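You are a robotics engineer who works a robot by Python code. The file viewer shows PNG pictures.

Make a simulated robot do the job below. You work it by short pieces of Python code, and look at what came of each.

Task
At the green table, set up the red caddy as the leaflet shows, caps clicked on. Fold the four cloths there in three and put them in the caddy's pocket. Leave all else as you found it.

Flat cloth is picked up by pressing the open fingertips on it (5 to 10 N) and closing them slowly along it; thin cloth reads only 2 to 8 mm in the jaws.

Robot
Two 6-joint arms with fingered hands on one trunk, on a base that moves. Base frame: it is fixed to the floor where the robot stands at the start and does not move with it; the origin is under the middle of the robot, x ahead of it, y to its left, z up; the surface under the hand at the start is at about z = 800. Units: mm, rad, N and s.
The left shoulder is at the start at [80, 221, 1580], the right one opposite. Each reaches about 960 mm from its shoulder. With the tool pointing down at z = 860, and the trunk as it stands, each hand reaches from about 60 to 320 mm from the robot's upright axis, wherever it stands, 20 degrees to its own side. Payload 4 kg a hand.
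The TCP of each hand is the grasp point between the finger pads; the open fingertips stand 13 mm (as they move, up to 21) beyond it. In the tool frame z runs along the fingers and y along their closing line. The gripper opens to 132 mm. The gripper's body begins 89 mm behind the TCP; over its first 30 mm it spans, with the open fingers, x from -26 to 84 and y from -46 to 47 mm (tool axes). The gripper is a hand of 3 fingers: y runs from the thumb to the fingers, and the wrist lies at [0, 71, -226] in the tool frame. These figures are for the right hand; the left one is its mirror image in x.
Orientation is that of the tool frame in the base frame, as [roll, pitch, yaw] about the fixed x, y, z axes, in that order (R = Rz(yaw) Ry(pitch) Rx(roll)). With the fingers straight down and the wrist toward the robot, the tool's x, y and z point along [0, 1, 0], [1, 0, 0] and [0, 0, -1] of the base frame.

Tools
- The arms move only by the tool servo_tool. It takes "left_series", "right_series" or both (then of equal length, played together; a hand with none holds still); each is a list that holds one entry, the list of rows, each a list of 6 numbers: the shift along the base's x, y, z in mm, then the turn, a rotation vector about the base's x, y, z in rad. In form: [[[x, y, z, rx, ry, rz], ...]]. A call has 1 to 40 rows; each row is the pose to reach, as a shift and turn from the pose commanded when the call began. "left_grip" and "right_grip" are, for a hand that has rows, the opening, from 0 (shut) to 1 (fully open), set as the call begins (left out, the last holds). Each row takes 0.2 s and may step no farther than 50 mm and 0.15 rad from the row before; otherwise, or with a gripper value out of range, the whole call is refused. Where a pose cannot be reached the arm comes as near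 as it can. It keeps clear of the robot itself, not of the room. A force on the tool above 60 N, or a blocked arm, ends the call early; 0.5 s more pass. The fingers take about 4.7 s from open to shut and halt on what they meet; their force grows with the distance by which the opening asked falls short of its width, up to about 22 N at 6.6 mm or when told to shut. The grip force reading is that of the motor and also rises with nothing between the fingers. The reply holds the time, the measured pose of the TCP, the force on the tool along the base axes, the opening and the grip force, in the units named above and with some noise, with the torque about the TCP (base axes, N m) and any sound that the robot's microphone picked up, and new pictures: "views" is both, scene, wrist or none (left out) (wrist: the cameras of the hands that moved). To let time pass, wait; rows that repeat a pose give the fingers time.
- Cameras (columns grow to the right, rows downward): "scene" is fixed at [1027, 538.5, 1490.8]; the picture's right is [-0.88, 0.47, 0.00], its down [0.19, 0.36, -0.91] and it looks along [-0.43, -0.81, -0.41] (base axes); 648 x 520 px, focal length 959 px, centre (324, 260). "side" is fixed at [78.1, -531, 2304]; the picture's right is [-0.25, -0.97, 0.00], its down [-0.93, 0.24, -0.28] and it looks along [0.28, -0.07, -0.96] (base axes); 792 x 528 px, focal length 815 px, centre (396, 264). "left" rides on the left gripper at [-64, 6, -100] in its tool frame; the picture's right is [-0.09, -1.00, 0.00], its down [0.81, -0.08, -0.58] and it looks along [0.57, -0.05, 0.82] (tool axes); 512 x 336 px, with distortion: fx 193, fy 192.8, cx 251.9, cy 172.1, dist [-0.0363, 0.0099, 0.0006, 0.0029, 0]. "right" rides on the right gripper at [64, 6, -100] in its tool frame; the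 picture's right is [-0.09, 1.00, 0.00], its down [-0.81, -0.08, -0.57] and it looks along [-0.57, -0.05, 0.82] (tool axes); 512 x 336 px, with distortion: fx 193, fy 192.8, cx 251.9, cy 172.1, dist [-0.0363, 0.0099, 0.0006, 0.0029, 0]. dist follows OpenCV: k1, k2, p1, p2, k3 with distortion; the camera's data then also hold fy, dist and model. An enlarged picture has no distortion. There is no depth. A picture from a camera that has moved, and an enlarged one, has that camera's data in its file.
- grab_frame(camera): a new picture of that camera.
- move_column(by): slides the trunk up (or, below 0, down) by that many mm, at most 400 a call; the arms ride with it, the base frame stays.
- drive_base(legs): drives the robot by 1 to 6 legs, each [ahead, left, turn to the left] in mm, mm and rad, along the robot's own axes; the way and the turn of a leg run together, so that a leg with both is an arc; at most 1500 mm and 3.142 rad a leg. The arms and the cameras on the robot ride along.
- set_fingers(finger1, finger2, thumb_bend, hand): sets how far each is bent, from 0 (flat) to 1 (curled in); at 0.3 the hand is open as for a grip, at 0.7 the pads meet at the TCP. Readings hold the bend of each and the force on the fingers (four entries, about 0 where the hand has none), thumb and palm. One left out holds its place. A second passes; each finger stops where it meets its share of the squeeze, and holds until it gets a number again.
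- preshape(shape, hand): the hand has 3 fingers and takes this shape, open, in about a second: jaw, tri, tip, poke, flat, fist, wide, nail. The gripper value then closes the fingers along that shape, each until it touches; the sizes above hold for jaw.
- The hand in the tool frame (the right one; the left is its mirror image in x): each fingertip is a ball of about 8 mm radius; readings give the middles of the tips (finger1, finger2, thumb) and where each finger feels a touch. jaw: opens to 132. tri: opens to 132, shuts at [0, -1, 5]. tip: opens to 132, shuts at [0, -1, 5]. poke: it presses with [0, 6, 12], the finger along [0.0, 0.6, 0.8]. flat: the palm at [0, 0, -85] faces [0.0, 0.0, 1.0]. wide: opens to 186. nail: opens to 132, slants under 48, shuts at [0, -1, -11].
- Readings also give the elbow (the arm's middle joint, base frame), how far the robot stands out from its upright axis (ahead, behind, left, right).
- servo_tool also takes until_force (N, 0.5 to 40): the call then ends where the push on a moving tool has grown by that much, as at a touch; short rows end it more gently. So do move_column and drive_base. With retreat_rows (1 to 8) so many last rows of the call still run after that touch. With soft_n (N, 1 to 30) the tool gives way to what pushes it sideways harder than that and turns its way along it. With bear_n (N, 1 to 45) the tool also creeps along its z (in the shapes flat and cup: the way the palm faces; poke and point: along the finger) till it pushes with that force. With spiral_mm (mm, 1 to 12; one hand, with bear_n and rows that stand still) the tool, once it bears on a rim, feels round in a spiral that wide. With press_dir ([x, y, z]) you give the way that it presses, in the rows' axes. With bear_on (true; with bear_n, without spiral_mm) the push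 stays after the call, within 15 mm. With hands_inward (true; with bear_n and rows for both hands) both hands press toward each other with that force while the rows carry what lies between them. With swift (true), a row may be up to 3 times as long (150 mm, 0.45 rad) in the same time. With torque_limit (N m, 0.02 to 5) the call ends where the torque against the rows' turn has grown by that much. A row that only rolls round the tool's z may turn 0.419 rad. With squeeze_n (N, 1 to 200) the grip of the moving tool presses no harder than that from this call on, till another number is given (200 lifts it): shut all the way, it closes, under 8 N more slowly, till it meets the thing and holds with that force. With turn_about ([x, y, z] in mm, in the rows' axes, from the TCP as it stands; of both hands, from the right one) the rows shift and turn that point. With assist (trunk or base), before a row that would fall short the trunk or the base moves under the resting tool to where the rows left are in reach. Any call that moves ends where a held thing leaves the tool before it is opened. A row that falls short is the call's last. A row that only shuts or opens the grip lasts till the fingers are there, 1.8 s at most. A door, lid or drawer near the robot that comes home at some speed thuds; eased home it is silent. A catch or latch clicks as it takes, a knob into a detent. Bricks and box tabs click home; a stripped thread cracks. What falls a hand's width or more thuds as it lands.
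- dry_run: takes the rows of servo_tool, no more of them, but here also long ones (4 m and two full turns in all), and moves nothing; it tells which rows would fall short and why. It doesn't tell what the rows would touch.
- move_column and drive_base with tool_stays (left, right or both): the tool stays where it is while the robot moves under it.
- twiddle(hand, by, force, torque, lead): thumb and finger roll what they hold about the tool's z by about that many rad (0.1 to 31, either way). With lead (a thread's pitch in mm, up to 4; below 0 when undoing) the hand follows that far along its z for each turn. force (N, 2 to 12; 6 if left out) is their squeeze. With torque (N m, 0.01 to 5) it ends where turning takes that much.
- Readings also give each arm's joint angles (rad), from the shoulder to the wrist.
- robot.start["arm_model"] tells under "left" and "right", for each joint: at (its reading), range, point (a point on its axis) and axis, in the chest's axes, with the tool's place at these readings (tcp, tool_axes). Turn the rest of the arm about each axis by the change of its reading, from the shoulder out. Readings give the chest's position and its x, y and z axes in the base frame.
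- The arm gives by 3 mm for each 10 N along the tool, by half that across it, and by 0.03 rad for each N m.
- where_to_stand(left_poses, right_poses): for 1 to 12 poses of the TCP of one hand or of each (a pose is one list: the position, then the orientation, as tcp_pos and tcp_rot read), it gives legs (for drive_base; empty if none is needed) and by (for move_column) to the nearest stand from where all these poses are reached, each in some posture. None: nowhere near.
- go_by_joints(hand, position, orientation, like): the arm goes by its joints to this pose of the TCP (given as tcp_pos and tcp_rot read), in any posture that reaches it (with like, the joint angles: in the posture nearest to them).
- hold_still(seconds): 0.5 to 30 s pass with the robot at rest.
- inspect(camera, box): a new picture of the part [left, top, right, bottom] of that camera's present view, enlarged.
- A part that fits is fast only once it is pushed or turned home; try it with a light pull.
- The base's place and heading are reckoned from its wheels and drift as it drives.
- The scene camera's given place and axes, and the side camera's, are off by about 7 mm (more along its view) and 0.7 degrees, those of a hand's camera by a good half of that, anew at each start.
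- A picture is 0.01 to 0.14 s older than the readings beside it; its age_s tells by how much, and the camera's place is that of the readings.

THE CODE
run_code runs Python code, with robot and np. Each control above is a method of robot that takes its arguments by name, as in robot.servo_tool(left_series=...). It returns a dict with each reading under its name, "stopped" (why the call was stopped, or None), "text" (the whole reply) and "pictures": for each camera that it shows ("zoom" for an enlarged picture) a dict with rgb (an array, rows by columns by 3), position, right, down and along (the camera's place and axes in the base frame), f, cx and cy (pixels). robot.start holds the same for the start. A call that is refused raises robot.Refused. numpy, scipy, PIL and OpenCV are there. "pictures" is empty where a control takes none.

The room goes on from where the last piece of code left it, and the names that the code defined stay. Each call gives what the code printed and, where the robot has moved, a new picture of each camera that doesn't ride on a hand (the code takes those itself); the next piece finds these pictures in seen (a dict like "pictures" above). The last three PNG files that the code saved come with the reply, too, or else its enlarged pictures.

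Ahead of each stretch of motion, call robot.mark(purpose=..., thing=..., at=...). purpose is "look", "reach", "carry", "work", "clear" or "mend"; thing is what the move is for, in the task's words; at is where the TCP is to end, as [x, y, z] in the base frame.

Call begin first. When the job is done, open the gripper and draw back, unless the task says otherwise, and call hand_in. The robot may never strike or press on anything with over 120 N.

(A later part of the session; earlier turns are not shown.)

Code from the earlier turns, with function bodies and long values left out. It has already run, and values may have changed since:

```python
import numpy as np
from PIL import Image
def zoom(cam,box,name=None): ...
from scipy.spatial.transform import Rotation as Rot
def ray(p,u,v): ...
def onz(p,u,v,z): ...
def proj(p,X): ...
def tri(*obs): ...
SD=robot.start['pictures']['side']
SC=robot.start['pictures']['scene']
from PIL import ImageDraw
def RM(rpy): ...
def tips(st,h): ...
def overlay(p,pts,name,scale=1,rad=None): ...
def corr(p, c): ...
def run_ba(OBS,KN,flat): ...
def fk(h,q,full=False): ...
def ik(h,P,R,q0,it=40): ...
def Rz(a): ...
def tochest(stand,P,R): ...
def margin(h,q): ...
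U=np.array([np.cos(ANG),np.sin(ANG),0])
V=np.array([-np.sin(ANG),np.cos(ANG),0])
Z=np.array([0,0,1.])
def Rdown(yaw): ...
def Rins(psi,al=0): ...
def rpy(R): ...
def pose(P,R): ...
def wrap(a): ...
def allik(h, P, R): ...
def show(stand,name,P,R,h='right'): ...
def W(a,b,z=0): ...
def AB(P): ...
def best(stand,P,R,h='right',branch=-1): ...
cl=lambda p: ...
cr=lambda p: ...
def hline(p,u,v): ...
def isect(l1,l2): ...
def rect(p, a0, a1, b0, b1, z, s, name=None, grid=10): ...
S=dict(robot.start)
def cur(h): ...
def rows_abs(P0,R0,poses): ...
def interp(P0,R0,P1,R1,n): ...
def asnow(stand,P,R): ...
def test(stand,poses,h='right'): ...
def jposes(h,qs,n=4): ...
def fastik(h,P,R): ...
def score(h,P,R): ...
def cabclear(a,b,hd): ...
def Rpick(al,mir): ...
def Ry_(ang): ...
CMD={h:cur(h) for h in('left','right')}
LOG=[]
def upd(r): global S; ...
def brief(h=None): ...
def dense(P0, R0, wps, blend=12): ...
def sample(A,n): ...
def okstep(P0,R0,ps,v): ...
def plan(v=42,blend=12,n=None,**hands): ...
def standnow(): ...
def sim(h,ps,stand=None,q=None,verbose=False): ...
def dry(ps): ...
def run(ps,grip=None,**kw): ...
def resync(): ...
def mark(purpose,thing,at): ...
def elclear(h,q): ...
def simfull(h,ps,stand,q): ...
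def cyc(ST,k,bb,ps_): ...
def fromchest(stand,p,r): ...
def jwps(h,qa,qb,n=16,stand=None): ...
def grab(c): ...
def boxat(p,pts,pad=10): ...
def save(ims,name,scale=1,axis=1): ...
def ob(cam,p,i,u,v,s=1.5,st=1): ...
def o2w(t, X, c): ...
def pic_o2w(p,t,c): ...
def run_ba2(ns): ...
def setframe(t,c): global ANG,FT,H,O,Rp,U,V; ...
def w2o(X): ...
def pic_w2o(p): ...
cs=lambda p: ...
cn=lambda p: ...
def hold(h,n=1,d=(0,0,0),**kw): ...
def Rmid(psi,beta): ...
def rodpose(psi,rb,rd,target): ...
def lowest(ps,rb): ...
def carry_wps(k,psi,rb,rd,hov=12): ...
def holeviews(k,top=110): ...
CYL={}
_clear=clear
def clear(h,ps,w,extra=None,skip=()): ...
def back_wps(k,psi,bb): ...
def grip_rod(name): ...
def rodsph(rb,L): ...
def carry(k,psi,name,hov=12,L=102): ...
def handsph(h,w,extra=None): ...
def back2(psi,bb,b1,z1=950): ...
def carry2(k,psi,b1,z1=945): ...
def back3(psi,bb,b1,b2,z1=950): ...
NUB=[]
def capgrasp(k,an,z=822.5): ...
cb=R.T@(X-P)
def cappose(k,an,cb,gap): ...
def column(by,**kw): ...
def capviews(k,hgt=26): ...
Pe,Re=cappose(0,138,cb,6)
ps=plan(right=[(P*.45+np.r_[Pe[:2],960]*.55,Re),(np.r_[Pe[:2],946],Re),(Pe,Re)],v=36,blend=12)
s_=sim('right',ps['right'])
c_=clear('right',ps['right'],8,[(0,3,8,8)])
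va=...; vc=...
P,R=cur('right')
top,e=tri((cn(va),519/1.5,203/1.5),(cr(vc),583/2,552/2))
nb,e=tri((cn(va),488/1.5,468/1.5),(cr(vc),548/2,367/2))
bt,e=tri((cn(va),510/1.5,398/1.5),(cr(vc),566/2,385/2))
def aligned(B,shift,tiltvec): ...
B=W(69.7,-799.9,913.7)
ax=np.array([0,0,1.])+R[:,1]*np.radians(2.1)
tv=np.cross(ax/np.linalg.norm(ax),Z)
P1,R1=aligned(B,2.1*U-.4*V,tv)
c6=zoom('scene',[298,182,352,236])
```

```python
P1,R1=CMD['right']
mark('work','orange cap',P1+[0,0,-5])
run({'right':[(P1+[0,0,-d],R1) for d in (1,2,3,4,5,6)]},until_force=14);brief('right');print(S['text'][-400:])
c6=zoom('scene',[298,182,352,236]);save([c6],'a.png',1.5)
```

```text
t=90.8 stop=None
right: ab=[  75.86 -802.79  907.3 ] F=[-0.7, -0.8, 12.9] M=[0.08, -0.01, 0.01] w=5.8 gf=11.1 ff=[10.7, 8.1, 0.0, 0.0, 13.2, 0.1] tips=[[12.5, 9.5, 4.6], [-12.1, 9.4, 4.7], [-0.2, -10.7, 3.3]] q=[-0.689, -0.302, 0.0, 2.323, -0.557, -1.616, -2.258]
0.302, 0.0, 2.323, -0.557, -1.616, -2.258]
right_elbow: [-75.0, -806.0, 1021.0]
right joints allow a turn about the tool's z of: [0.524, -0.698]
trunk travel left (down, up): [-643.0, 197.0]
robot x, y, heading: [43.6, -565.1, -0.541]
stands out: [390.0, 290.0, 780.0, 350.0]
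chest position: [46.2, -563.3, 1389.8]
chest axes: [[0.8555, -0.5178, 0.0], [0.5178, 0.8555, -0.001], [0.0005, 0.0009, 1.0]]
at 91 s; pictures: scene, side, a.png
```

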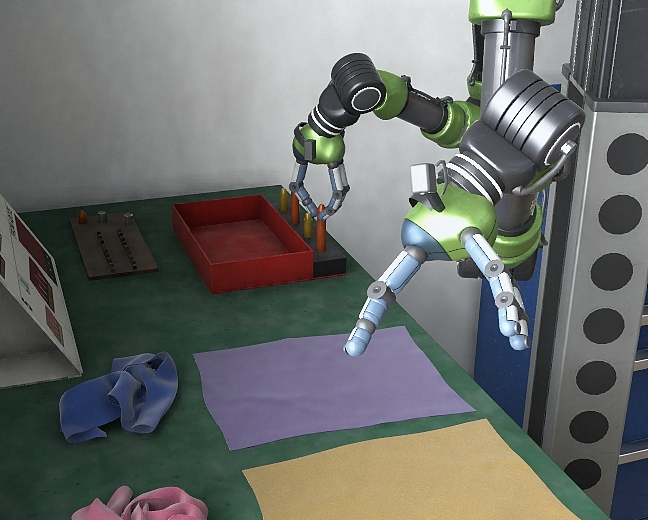

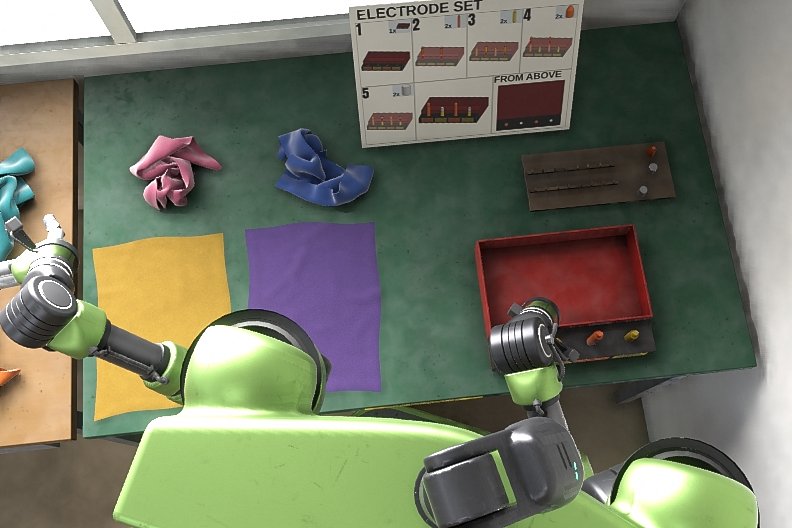

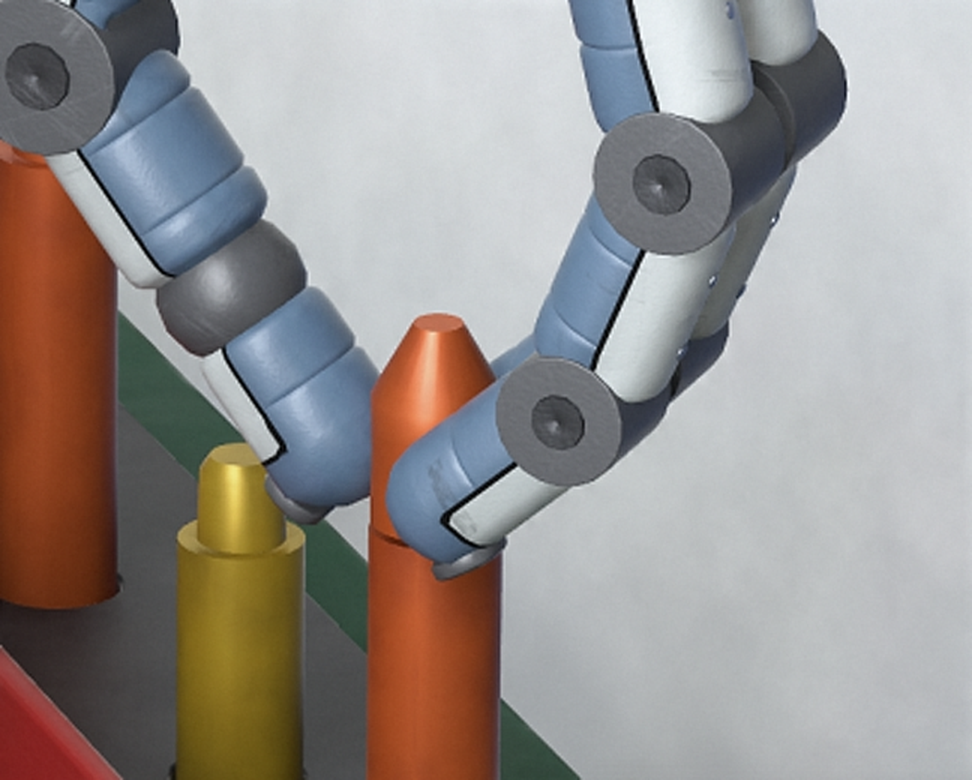

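```python
P1,R1=CMD['right']
mark('work','orange cap',cur('right')[0]+[0,0,-1])
run({'right':[(P1+[0,0,-d],R1) for d in (0.5,1,2,3,4,5,6)]},until_force=14,squeeze_n=17,grip={'right':0});brief('right')
c6=zoom('scene',[298,182,352,236]);save([c6],'a.png',1.5)
```

```text
t=92.5 stop=None
right: ab=[  75.76 -802.8   905.2 ] F=[-1.5, -0.8, 22.2] M=[0.06, 0.08, -0.01] w=6.4 gf=17.6 ff=[23.1, 12.3, 0.1, 0.0, 19.3, 0.0] tips=[[11.7, 6.1, 1.7], [-12.1, 9.4, 4.7], [-0.2, -10.7, 3.3]] q=[-0.688, -0.305, 0.0, 2.316, -0.555, -1.609, -2.253]
at 93 s; pictures: scene, side, a.png
```

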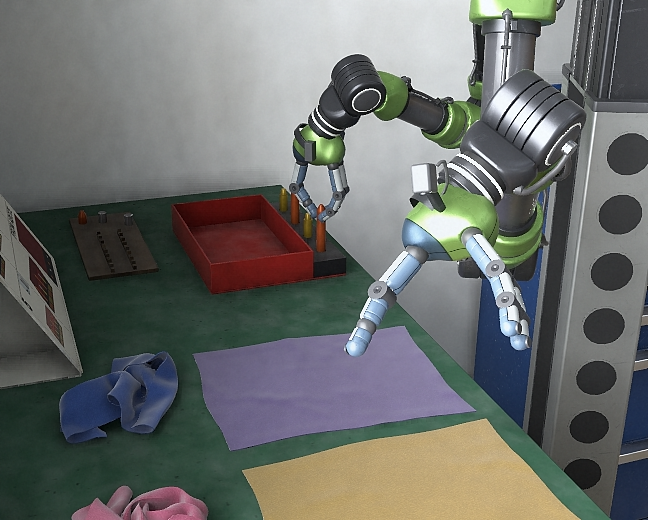

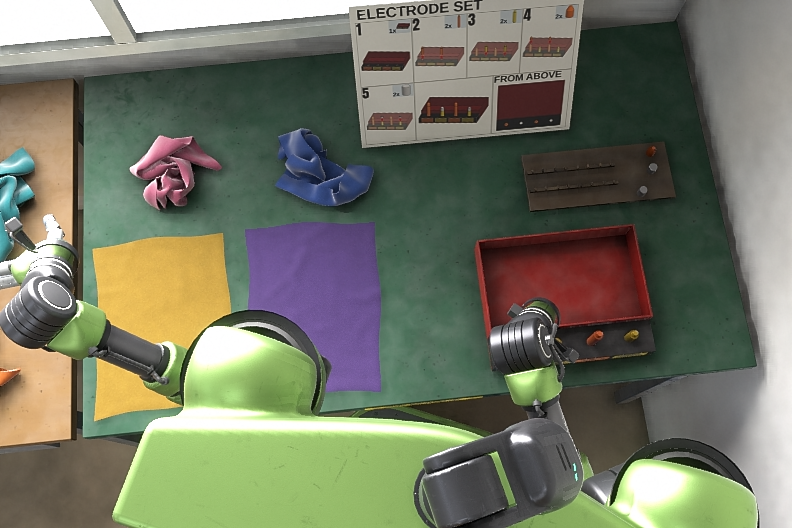

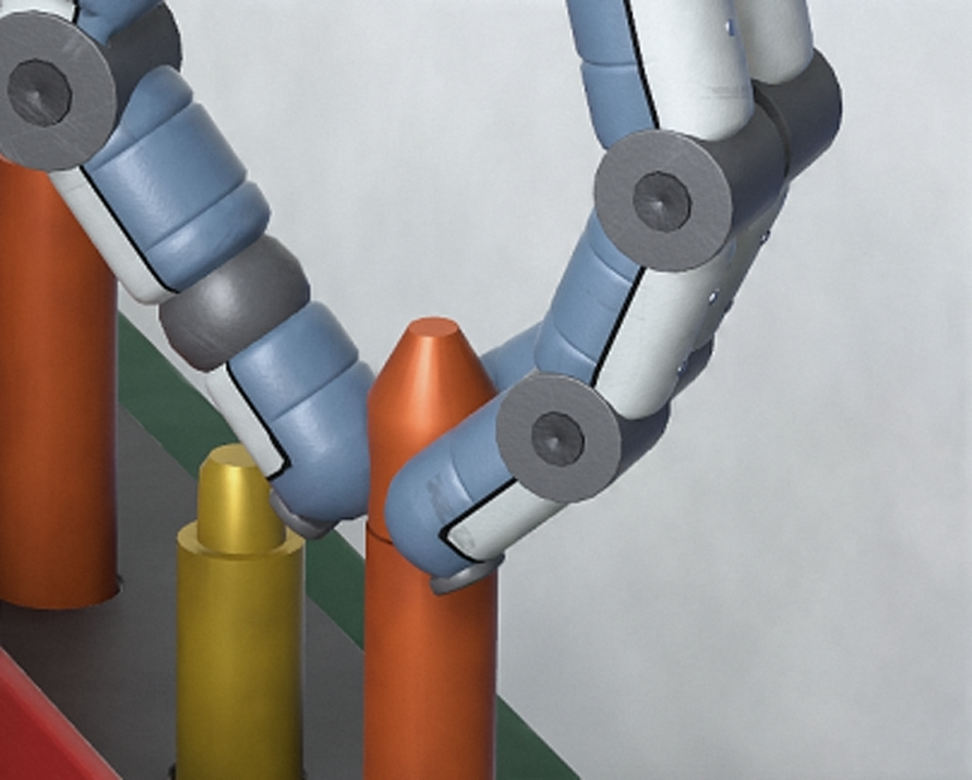

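```python
base=set(LOG[0].keys())
for i,l in enumerate(LOG):
    ex={k:l[k] for k in l if k not in base and 'touch' not in k and 'allow' not in k}
    if ex or 'click' in l['text']: print(i,l['t'],ex)
print(S['text'])
c6=zoom('scene',[310,200,334,220]);c7=zoom('right',[215,115,295,185]);save([c6],'a.png',1.5);save([c7],'b.png',2)
```

```text
26 81.9 {'left_mean force': [-1.04, -0.75, -0.37], 'right_mean force': [-0.15, -0.1, 1.37]}
t: 92.5
left_tcp_pos: [590.4, -38.2, 1103.2]
left_tcp_rot: [2.607, 0.87, -2.947]
left_contact_force: [-1.2, -0.7, 0.0]
left_moment: [0.05, -0.13, 0.01]
left_gripper_width: 131.9
left_gripper_force: 0.0
left_shape: jaw
left_bend: [0.3, 0.3, 0.3]
left_finger forces: [0.0, 0.0, 0.0, 0.1, 0.1, 0.0]
left_fingertips: [[-12.2, 73.4, 4.6], [12.5, 74.1, 5.0], [0.2, -75.1, 4.0]]
left_joint angles: [1.511, 0.152, 0.0, 2.251, 0.712, -1.756, 1.1]
left_elbow: [282.0, -339.0, 1025.0]
right_tcp_pos: [288.3, -806.5, 905.2]
right_tcp_rot: [3.114, 0.007, -2.449]
right_contact_force: [-1.5, -0.8, 22.2]
right_moment: [0.06, 0.08, -0.01]
right_gripper_width: 6.4
right_gripper_force: 17.6
right_shape: jaw
right_bend: [0.72, 0.69, 0.68]
right_finger forces: [23.1, 12.3, 0.1, 0.0, 19.3, 0.0]
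right_fingertips: [[11.7, 6.1, 1.7], [-12.1, 9.4, 4.7], [-0.2, -10.7, 3.3]]
right_touch: [[6.1, 3.7, 6.6], [-6.5, 6.5, 4.4], [-1.0, -4.1, 2.5]]
right_joint angles: [-0.688, -0.305, 0.0, 2.316, -0.555, -1.609, -2.253]
right_elbow: [-76.0, -806.0, 1021.0]
right joints allow a turn about the tool's z of: [0.524, -0.698]
trunk travel left (down, up): [-643.0, 197.0]
robot x, y, heading: [43.6, -565.1, -0.541]
stands out: [390.0, 290.0, 780.0, 350.0]
chest position: [45.5, -562.8, 1389.9]
chest axes: [[0.8555, -0.5178, 0.0006], [0.5178, 0.8555, -0.0011], [0.0, 0.0013, 1.0]]
at 93 s; pictures: a.png, b.png
```

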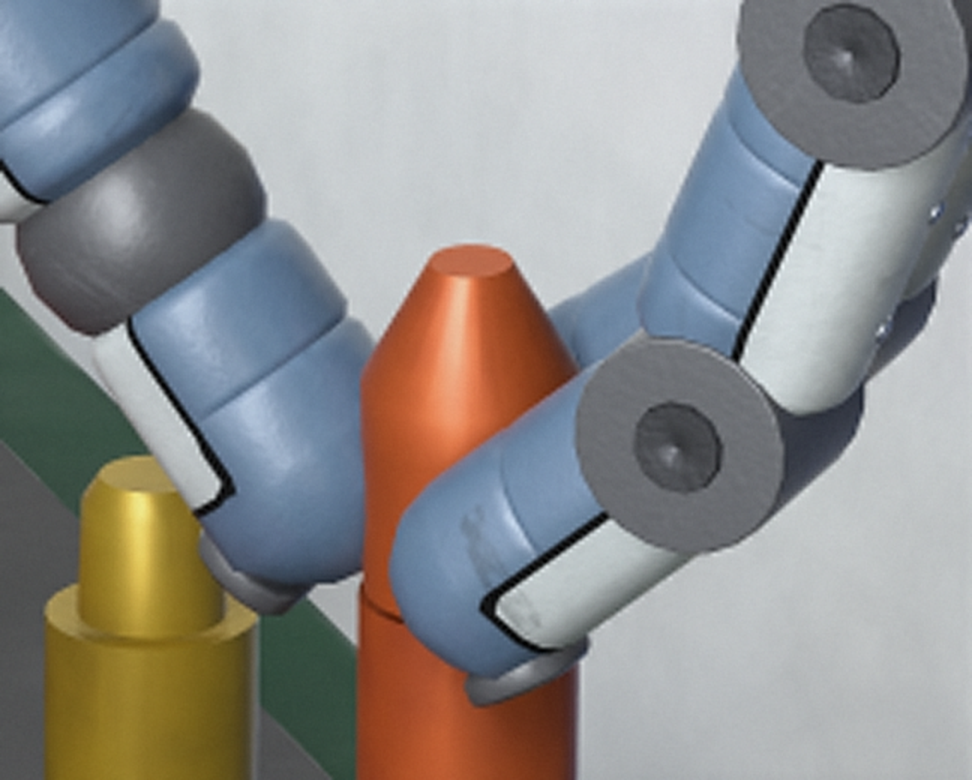

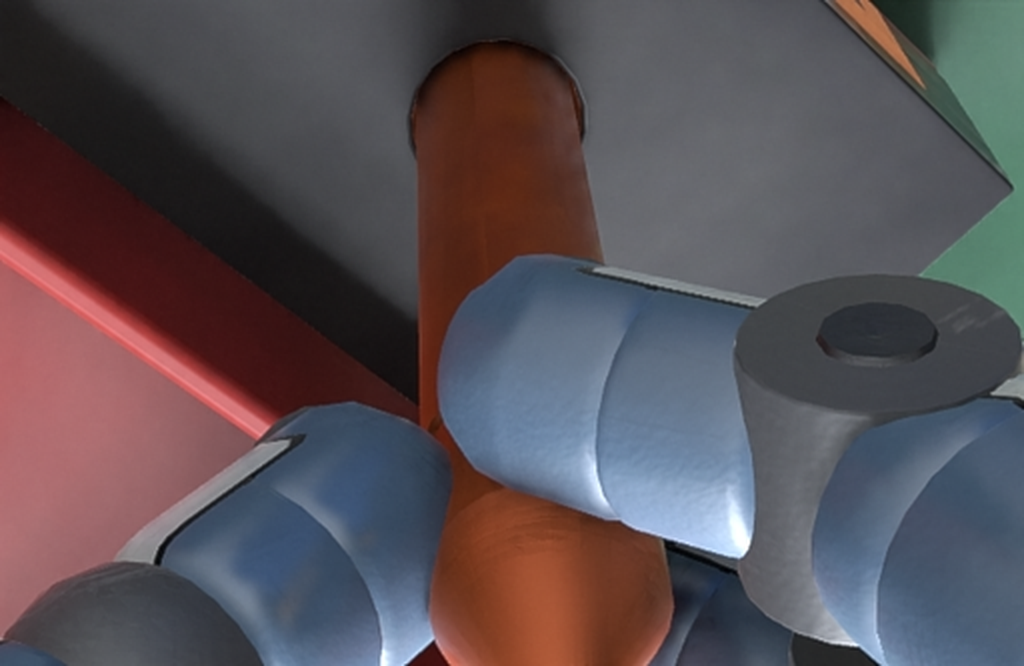

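```python
P1,R1=CMD['right'];Pm=cur('right')[0];print(P1-Pm)
mark('work','orange cap',Pm+[0,0,5])
up=Pm[2]+5-P1[2]
run({'right':[(P1+[0,0,d],R1) for d in np.linspace(0,up,5)[1:]]},squeeze_n=11,grip={'right':0});brief('right')
c6=zoom('scene',[298,190,352,260]);save([c6],'a.png',1.5)
```

```text
[  0.85  -0.25 -10.49]
t=93.8 stop=None
right: ab=[  75.8 -803.1  911.3] F=[-0.4, -0.1, -0.5] M=[0.0, -0.07, 0.02] w=4.6 gf=11.1 ff=[9.0, 9.7, 0.1, 0.1, 10.6, 0.0] tips=[[12.1, 6.7, 3.2], [-11.7, 11.1, 5.3], [-0.2, -10.7, 3.3]] q=[-0.691, -0.297, 0.0, 2.332, -0.557, -1.632, -2.269]
at 94 s; pictures: scene, side, a.png
```

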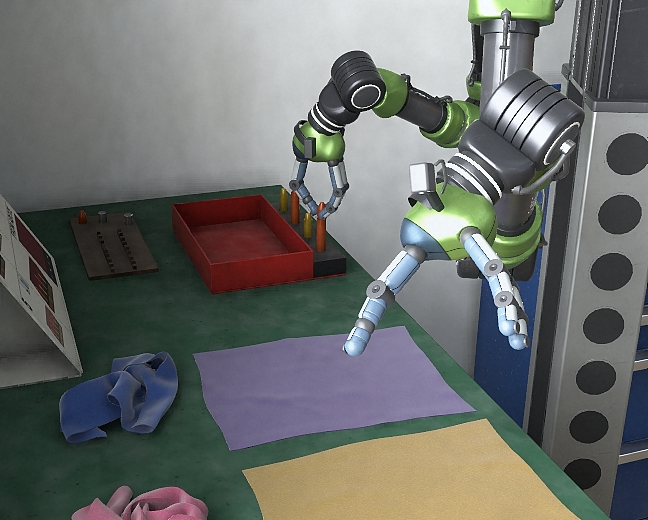

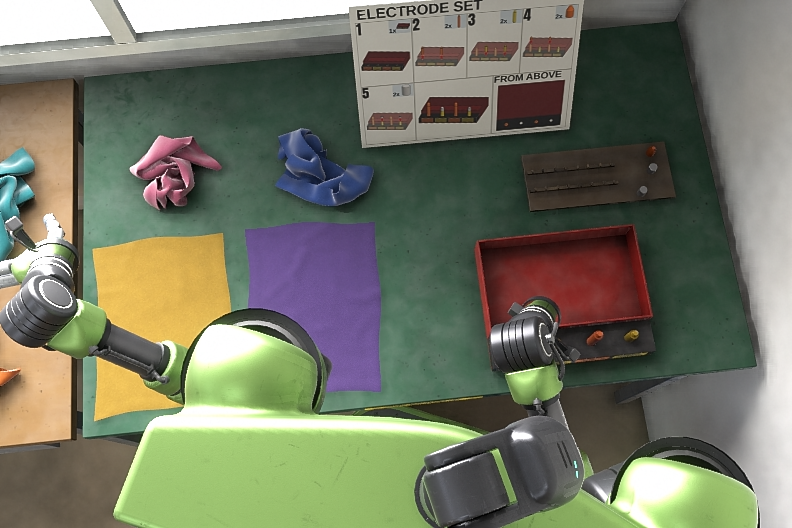

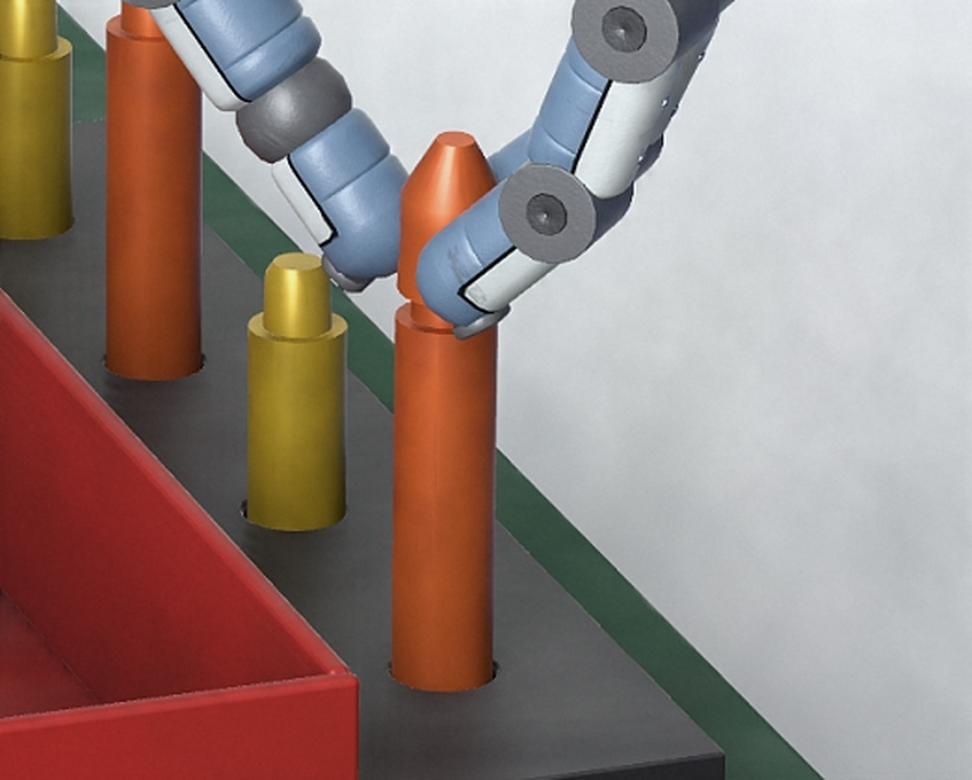

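```python
P1,R1=CMD['right']
mark('work','orange cap',P1+[0,0,-7])
run({'right':[(P1+[0,0,-d],R1) for d in (3,6,9,12,14,16,18,20,22,23.5,25)]},until_force=34,squeeze_n=16,grip={'right':0});brief('right');print([k for k in S if k not in base])
c6=zoom('scene',[298,190,352,240]);save([c6],'a.png',1.5)
```

```text
t=96.5 stop=None
right: ab=[  76.85 -803.35  899.5 ] F=[-3.0, -3.5, 31.6] M=[0.17, -0.09, 0.02] w=4.6 gf=16.9 ff=[20.1, 21.5, 0.0, 0.1, 20.6, 0.0] tips=[[11.0, -1.3, 0.3], [-11.7, 11.1, 5.3], [0.6, -9.2, 2.8]] q=[-0.684, -0.311, 0.0, 2.302, -0.553, -1.587, -2.244]
['right_touch']
at 96 s; pictures: scene, side, a.png
```

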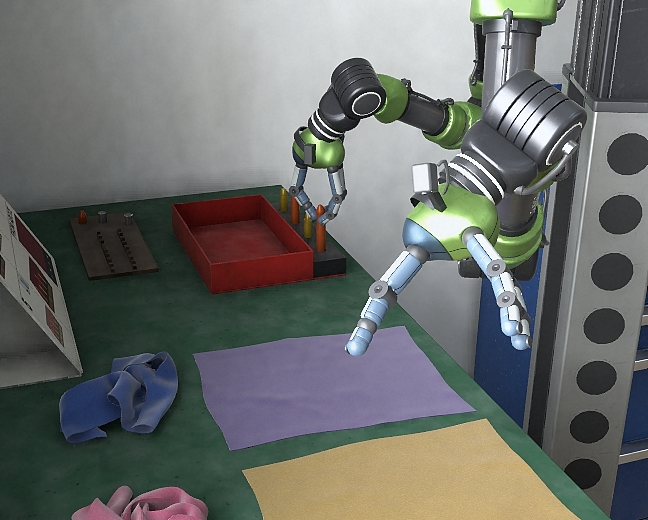

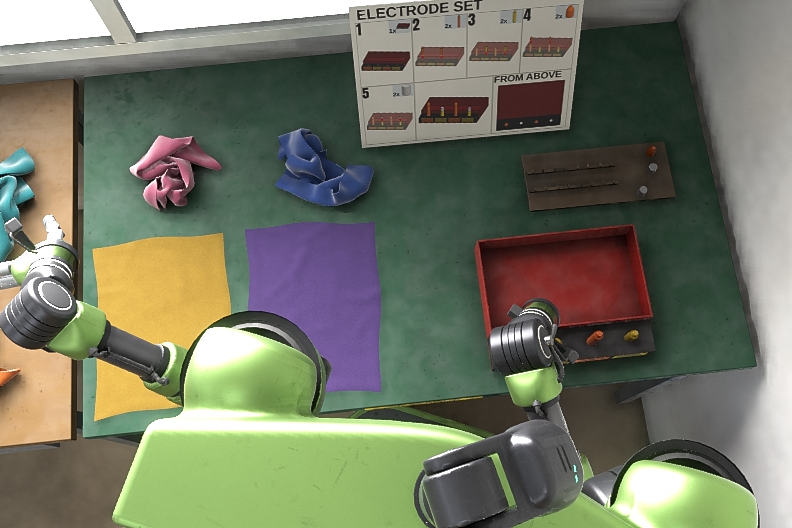

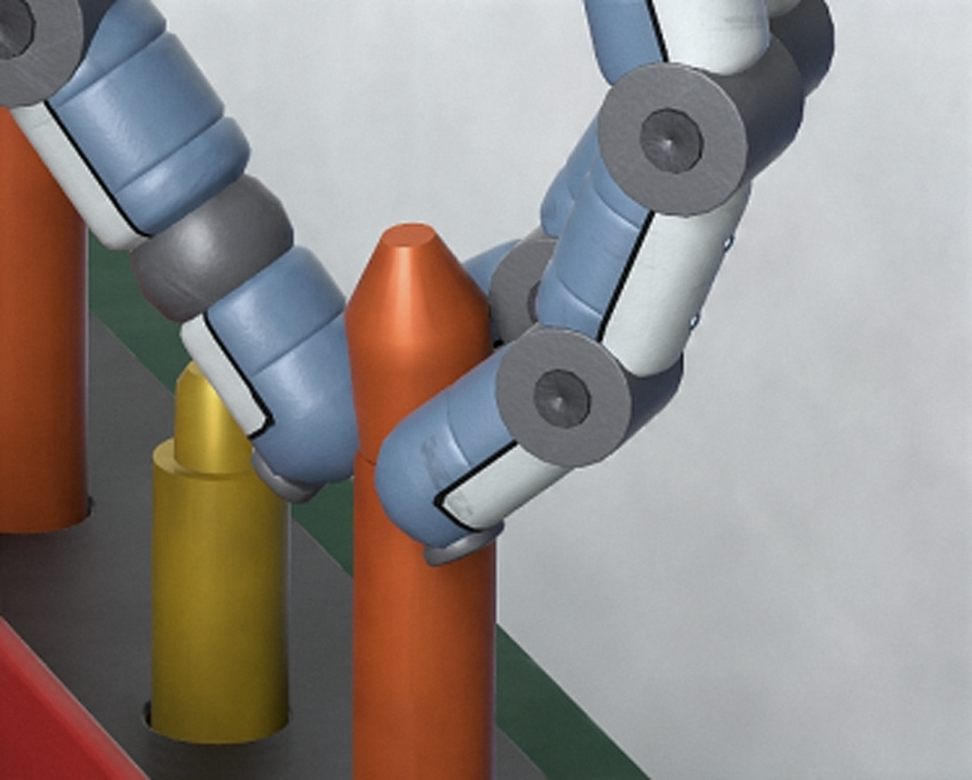

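```python
P1,R1=CMD['right'];Pm=cur('right')[0];print(P1-Pm)
Rv=Ry_(138);Pt=NUB[0]+[0,0,30]-Rv@np.array([0,3.5,0])
mark('mend','orange cap',Pt)
run({'right':[(np.r_[P1[:2],Pm[2]-4],R1),(np.r_[P1[:2],Pm[2]],R1),(np.r_[P1[:2],Pm[2]+1],R1)]},grip={'right':24/132});brief('right')
c6=zoom('scene',[298,190,352,240]);c7=zoom('right',[185,105,315,200]);save([c6],'a.png',1.5);save([c7],'b.png',2)
```

```text
[ -0.15   0.45 -14.3 ]
t=97.6 stop=None
right: ab=[  75.86 -803.5   901.8 ] F=[-0.3, -0.3, -0.1] M=[0.04, -0.06, 0.02] w=26.4 gf=0.1 ff=[0.1, 0.1, 0.0, 0.0, 0.0, 0.1] tips=[[12.8, 23.1, 4.5], [-12.2, 22.7, 4.6], [-0.1, -19.8, 4.1]] q=[-0.689, -0.304, 0.0, 2.309, -0.559, -1.611, -2.255]
at 98 s; pictures: scene, side, a.png, b.png
```

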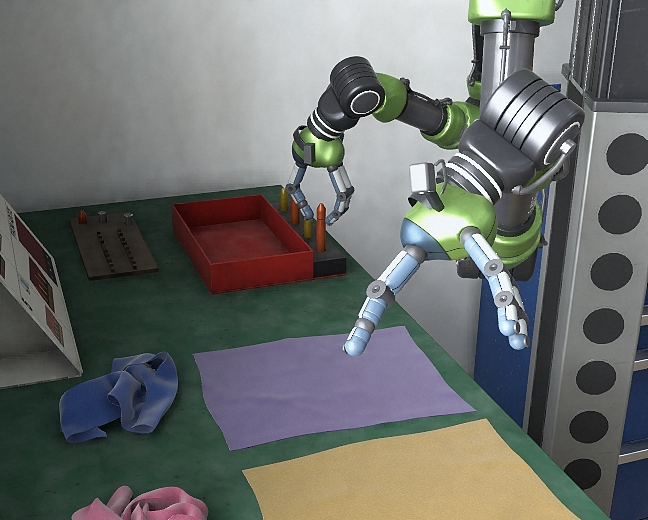

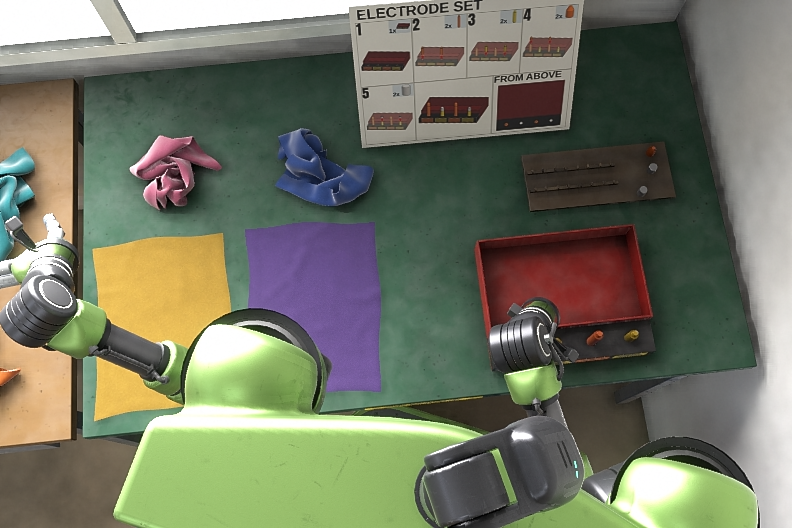

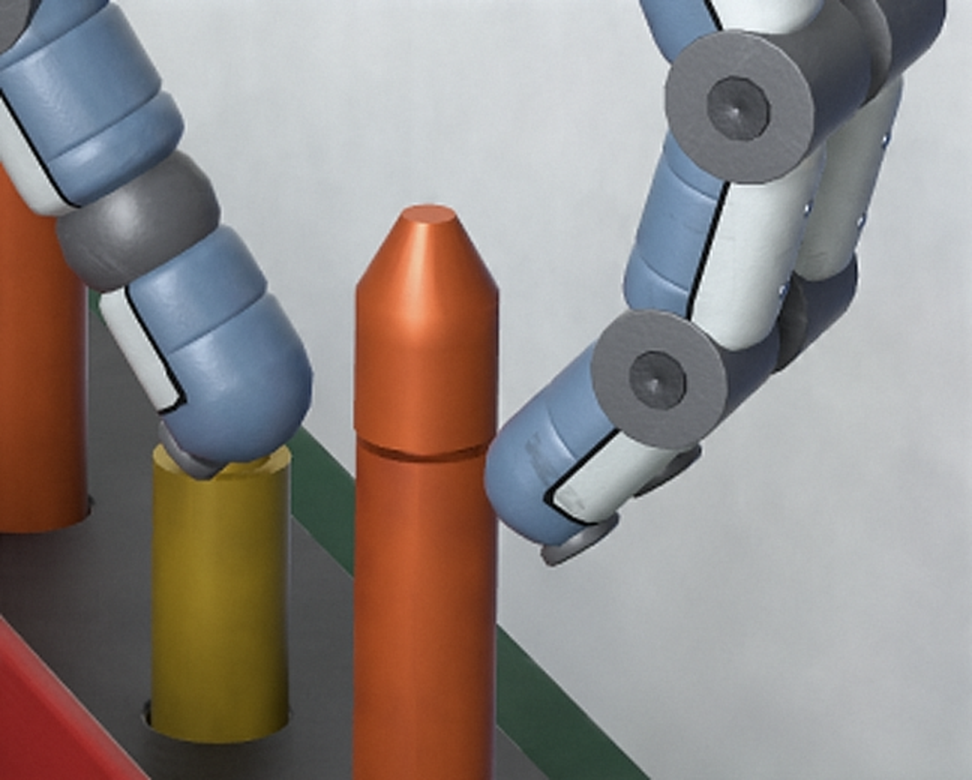

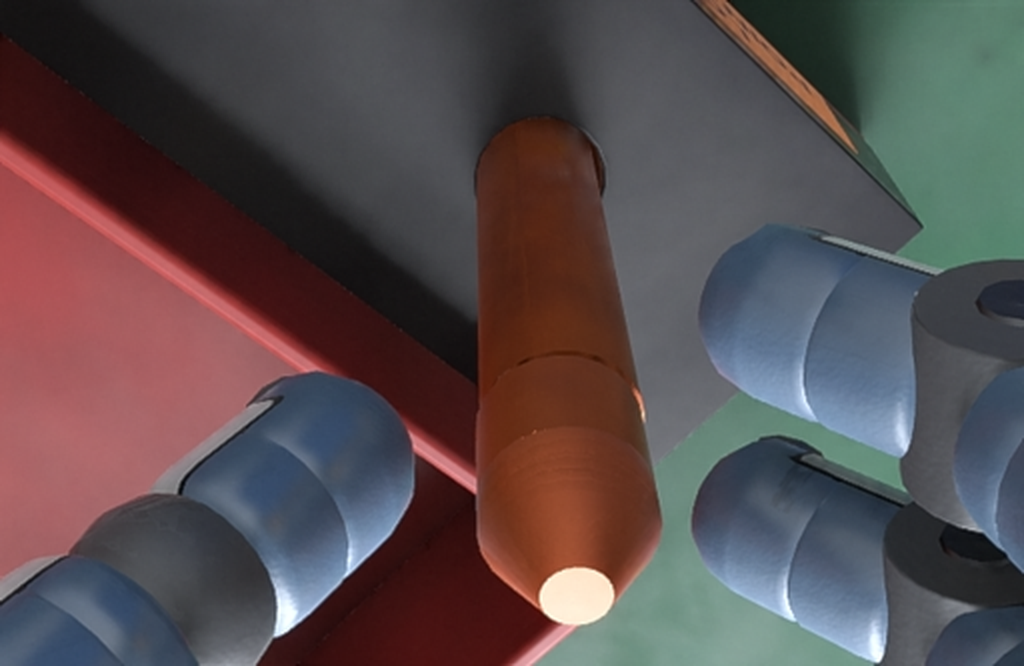

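```python
top,e=tri((cn(c6),428/1.5,214/1.5),(cr(c7),576/2,596/2));print(AB(top),e)
P,R=cur('right');off=CMD['right'][0]-P;print(off)
Pt=np.r_[top[:2],931]-Rv@np.array([0,4.0,0])
mark('work','orange cap',Pt-[0,0,10])
run(plan(right=[(Pt+off*[1,1,0],Rv)],v=14));hold('right',1,grip={'right':0},squeeze_n=200);brief('right')
c6=zoom('scene',[298,180,352,230]);c7=zoom('right',[185,105,315,200]);save([c6],'a.png',1.5);save([c7],'b.png',2)
```

```text
[  72.42 -802.08  920.9 ] [0.4, 0.4]
[ 0.85  0.45 -1.3 ]
t=100.4 stop=None
right: ab=[  74.92 -803.94  932.  ] F=[-0.3, -0.4, -0.6] M=[0.04, -0.06, 0.01] w=0.0 gf=7.5 ff=[0.1, 0.0, 0.0, 0.0, 0.0, 0.1] tips=[[12.4, 1.3, 4.3], [-12.2, 2.6, 2.4], [0.0, -2.1, 1.2]] q=[-0.714, -0.288, 0.0, 2.384, -0.593, -1.676, -2.288]
at 100 s; pictures: scene, side, a.png, b.png
```

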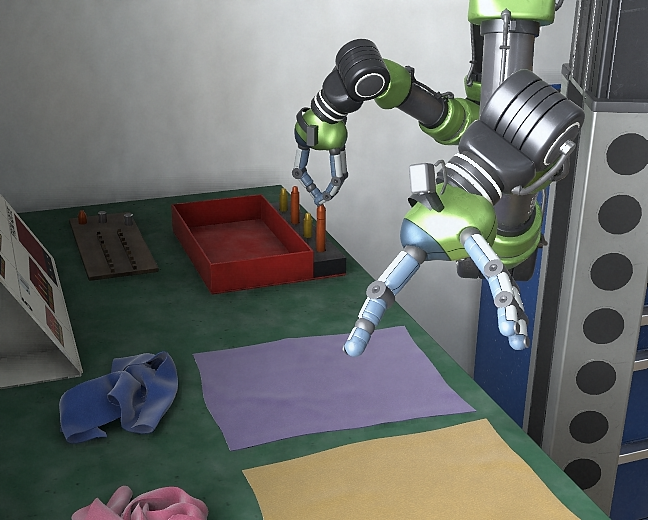

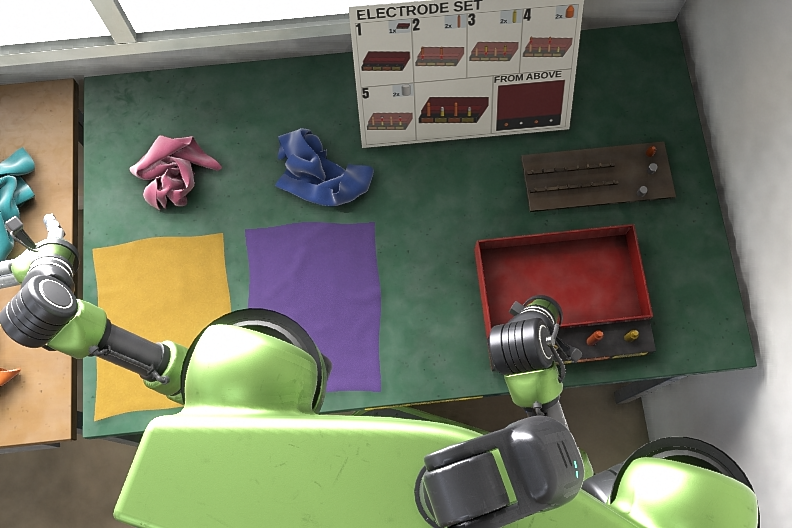

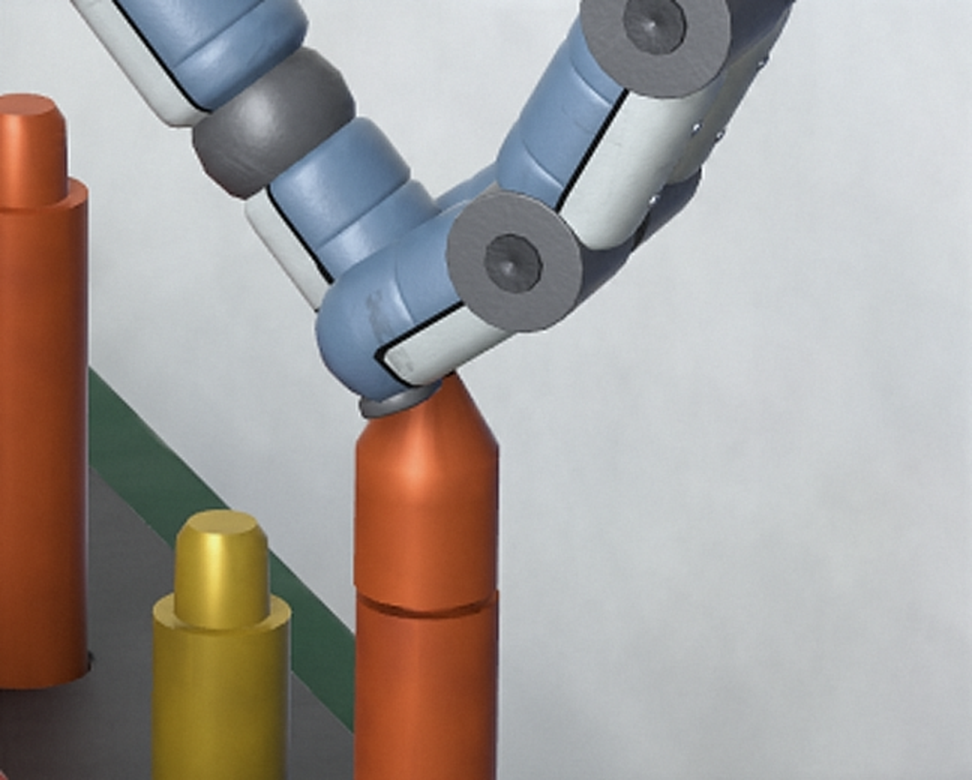

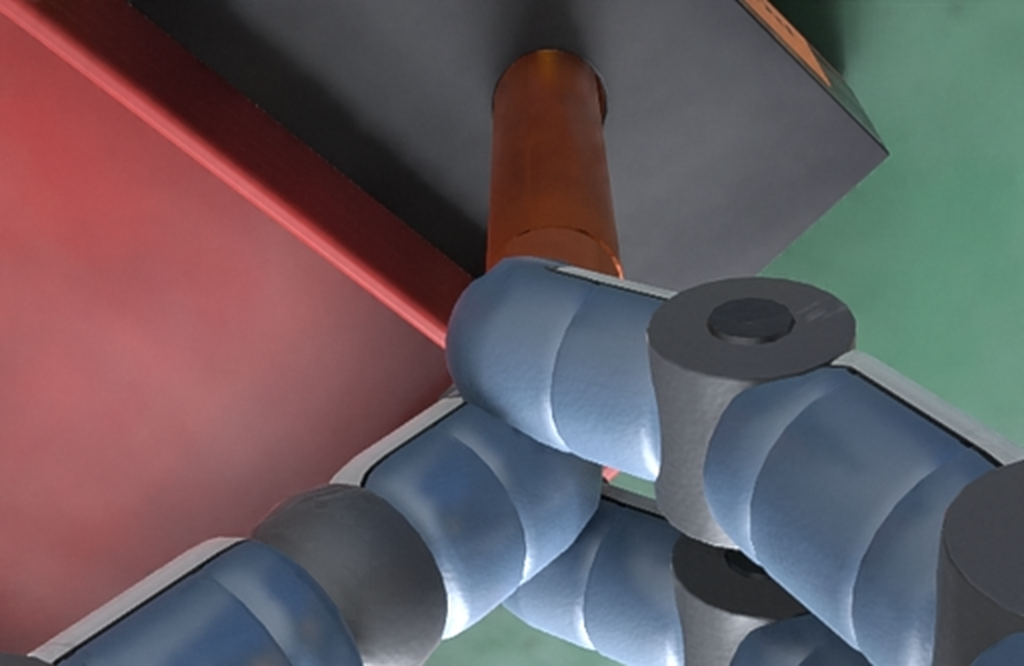

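```python
def Rpoke(an,phi=36):
    R=Ry_(an);return R@Rot.from_rotvec([np.radians(phi),0,0]).as_matrix()
print(Rpoke(138)@[0,.6,.8])
CYL['r1']=(*AB(top)[:2],921,8)
q=np.array(S['right_joint angles'])
for k,zt_ in ((0,921),(2,921.5),(1,887),(3,887)):
  for an in (120,138,150,165,180,195):
    R=Rpoke(an);Pp=np.r_[NUB[k][:2],zt_+9]
    ps=interp(np.r_[NUB[k][:2],zt_+14],Ry_(138),Pp,R,8)
    b_=best(standnow(),*ps[0])
    keepc=dict(CYL);CYL['r3']=(*CYL['r3'][:2],921.5,8)
    print(k,an,simfull('right',ps,standnow(),b_[1]),{a:b[0] for a,b in _clear('right',ps,0,skip=[f'r{k+1}']).items()});CYL.update(keepc)
```

```text
[-0.01  0.01 -1.  ]
0 120 (0.1, 87, 0.0, 0.11, array([-1.21, -0.28,  0.  ,  2.11, -1.4 , -1.91, -1.77])) {}
0 138 (0.18, 91, 0.0, 0.09, array([-1.24, -0.44,  0.  ,  2.23, -1.33, -1.63, -1.78])) {}
0 150 (0.16, 93, 0.0, 0.09, array([-1.22, -0.56,  0.  ,  2.3 , -1.29, -1.4 , -1.79])) {}
0 165 (0.14, 96, 0.0, 0.12, array([-1.09, -0.7 ,  0.  ,  2.36, -1.22, -1.  , -1.84])) {}
0 180 (0.11, 98, 0.0, 0.2, array([-0.75, -0.8 ,  0.  ,  2.39, -0.9 , -0.44, -2.19])) {}
0 195 (0.0, 33, 1.189, 0.69, array([ 0.  , -0.7 ,  0.  ,  2.47,  0.99, -0.79, -3.  ])) {}
2 120 (0.15, 52, 0.0, 0.13, array([-0.7 , -0.49,  0.  ,  2.26, -1.28, -1.41, -1.82])) {}
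2 138 (0.13, 51, 0.0, 0.15, array([-0.54, -0.66,  0.  ,  2.34, -1.17, -0.94, -1.9 ])) {}
2 150 (0.12, 50, 0.0, 0.18, array([-0.31, -0.73,  0.  ,  2.37, -0.93, -0.53, -2.17])) {}
2 165 (0.0, -19, 0.944, 0.49, array([ 0.25, -0.7 ,  0.  ,  2.44,  0.75, -0.57, -3.  ])) {}
2 180 (0.0, -47, 1.261, 0.3, array([ 0.57, -0.52,  0.  ,  2.4 ,  1.1 , -1.1 , -3.  ])) {}
2 195 (0.0, -25, 1.321, 0.27, array([ 0.62, -0.35,  0.  ,  2.3 ,  1.23, -1.4 , -3.  ])) {}
1 120 (0.23, 87, 0.0, 0.12, array([-0.99, -0.41,  0.  ,  2.11, -1.33, -1.67, -1.68])) {'wN': 28, 'r1': 3}
1 138 (0.22, 88, 0.0, 0.11, array([-0.96, -0.58,  0.  ,  2.21, -1.3 , -1.32, -1.69])) {'r1': 20}
1 150 (0.21, 88, 0.0, 0.13, array([-0.85, -0.69,  0.  ,  2.25, -1.28, -1.  , -1.73])) {'r1': 25}
1 165 (0.19, 88, 0.0, 0.18, array([-0.52, -0.78,  0.  ,  2.29, -1.11, -0.42, -1.97])) {'r1': 26}
1 180 (0.0, -28, 1.317, 0.6, array([ 0.3 , -0.68,  0.  ,  2.38,  1.08, -0.79, -3.  ])) {'r1': 27}
1 195 (0.0, -30, 1.414, 0.45, array([ 0.45, -0.51,  0.  ,  2.31,  1.2 , -1.2 , -3.  ])) {'r1': 27}
3 120 (0.15, 28, 0.0, 0.17, array([-0.33, -0.52,  0.  ,  2.17, -1.23, -1.03, -1.82])) {'wN': 28, 'r3': 3}
3 138 (0.1, 26, 0.0, 0.24, array([-0.07, -0.63,  0.  ,  2.23, -0.96, -0.49, -2.14])) {'wN': 29, 'r3': 20}
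3 150 (0.0, -6, 0.442, 0.23, array([ 0.21, -0.65,  0.  ,  2.26,  0.28, -0.3 , -3.  ])) {'r3': 25}
3 165 (0.0, -44, 1.26, 0.25, array([ 0.65, -0.48,  0.  ,  2.28,  1.06, -0.91, -3.  ])) {'r3': 26}
Traceback (most recent call last):
  File "code68", line 13, in <module>
    print(k,an,simfull('right',ps,standnow(),b_[1]),{a:b[0] for a,b in _clear('right',ps,0,skip=[f'r{k+1}']).items()});CYL.update(keepc)
                                             ~~^^^
TypeError: 'NoneType' object is not subscriptable
at 100 s; pictures: none, as the robot has not moved
```

```python
Rk=Rpoke(138);tb=np.array([0,0.,2.]);off=CMD['right'][0]-cur('right')[0]
Pk=np.r_[top[:2],921+13]-Rk@tb
mark('work','orange cap',Pk-[0,0,6])
run(plan(right=[(Pk+off*.7,Rk)],v=40));brief('right')
print(AB(tips(S,'right')[2]))
c6=zoom('scene',[298,175,362,228]);c8=zoom('side',[485,305,565,375]);save([c6],'a.png',1.5);save([c8],'b.png',1.3)
print(proj(cn(c6),tips(S,'right')[2])*1.5,proj(cs(c8),tips(S,'right')[2])*1.3,proj(cs(c8),top)*1.3)
```

```text
t=102.3 stop=None
right: ab=[  71.77 -801.77  936.7 ] F=[0.3, -1.1, 0.1] M=[0.1, 0.03, 0.05] w=0.0 gf=3.1 ff=[0.0, 0.1, 0.1, 0.0, 0.0, 0.0] tips=[[12.1, 3.3, 4.5], [-11.8, 3.9, 3.5], [0.1, -5.3, 2.8]] q=[-1.243, -0.452, 0.0, 2.251, -1.34, -1.632, -1.792]
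[  76.1  -805.82  937.59]
[315.86 279.86] [532.32 306.46] [499.94 347.64]
at 102 s; pictures: scene, side, a.png, b.png
```

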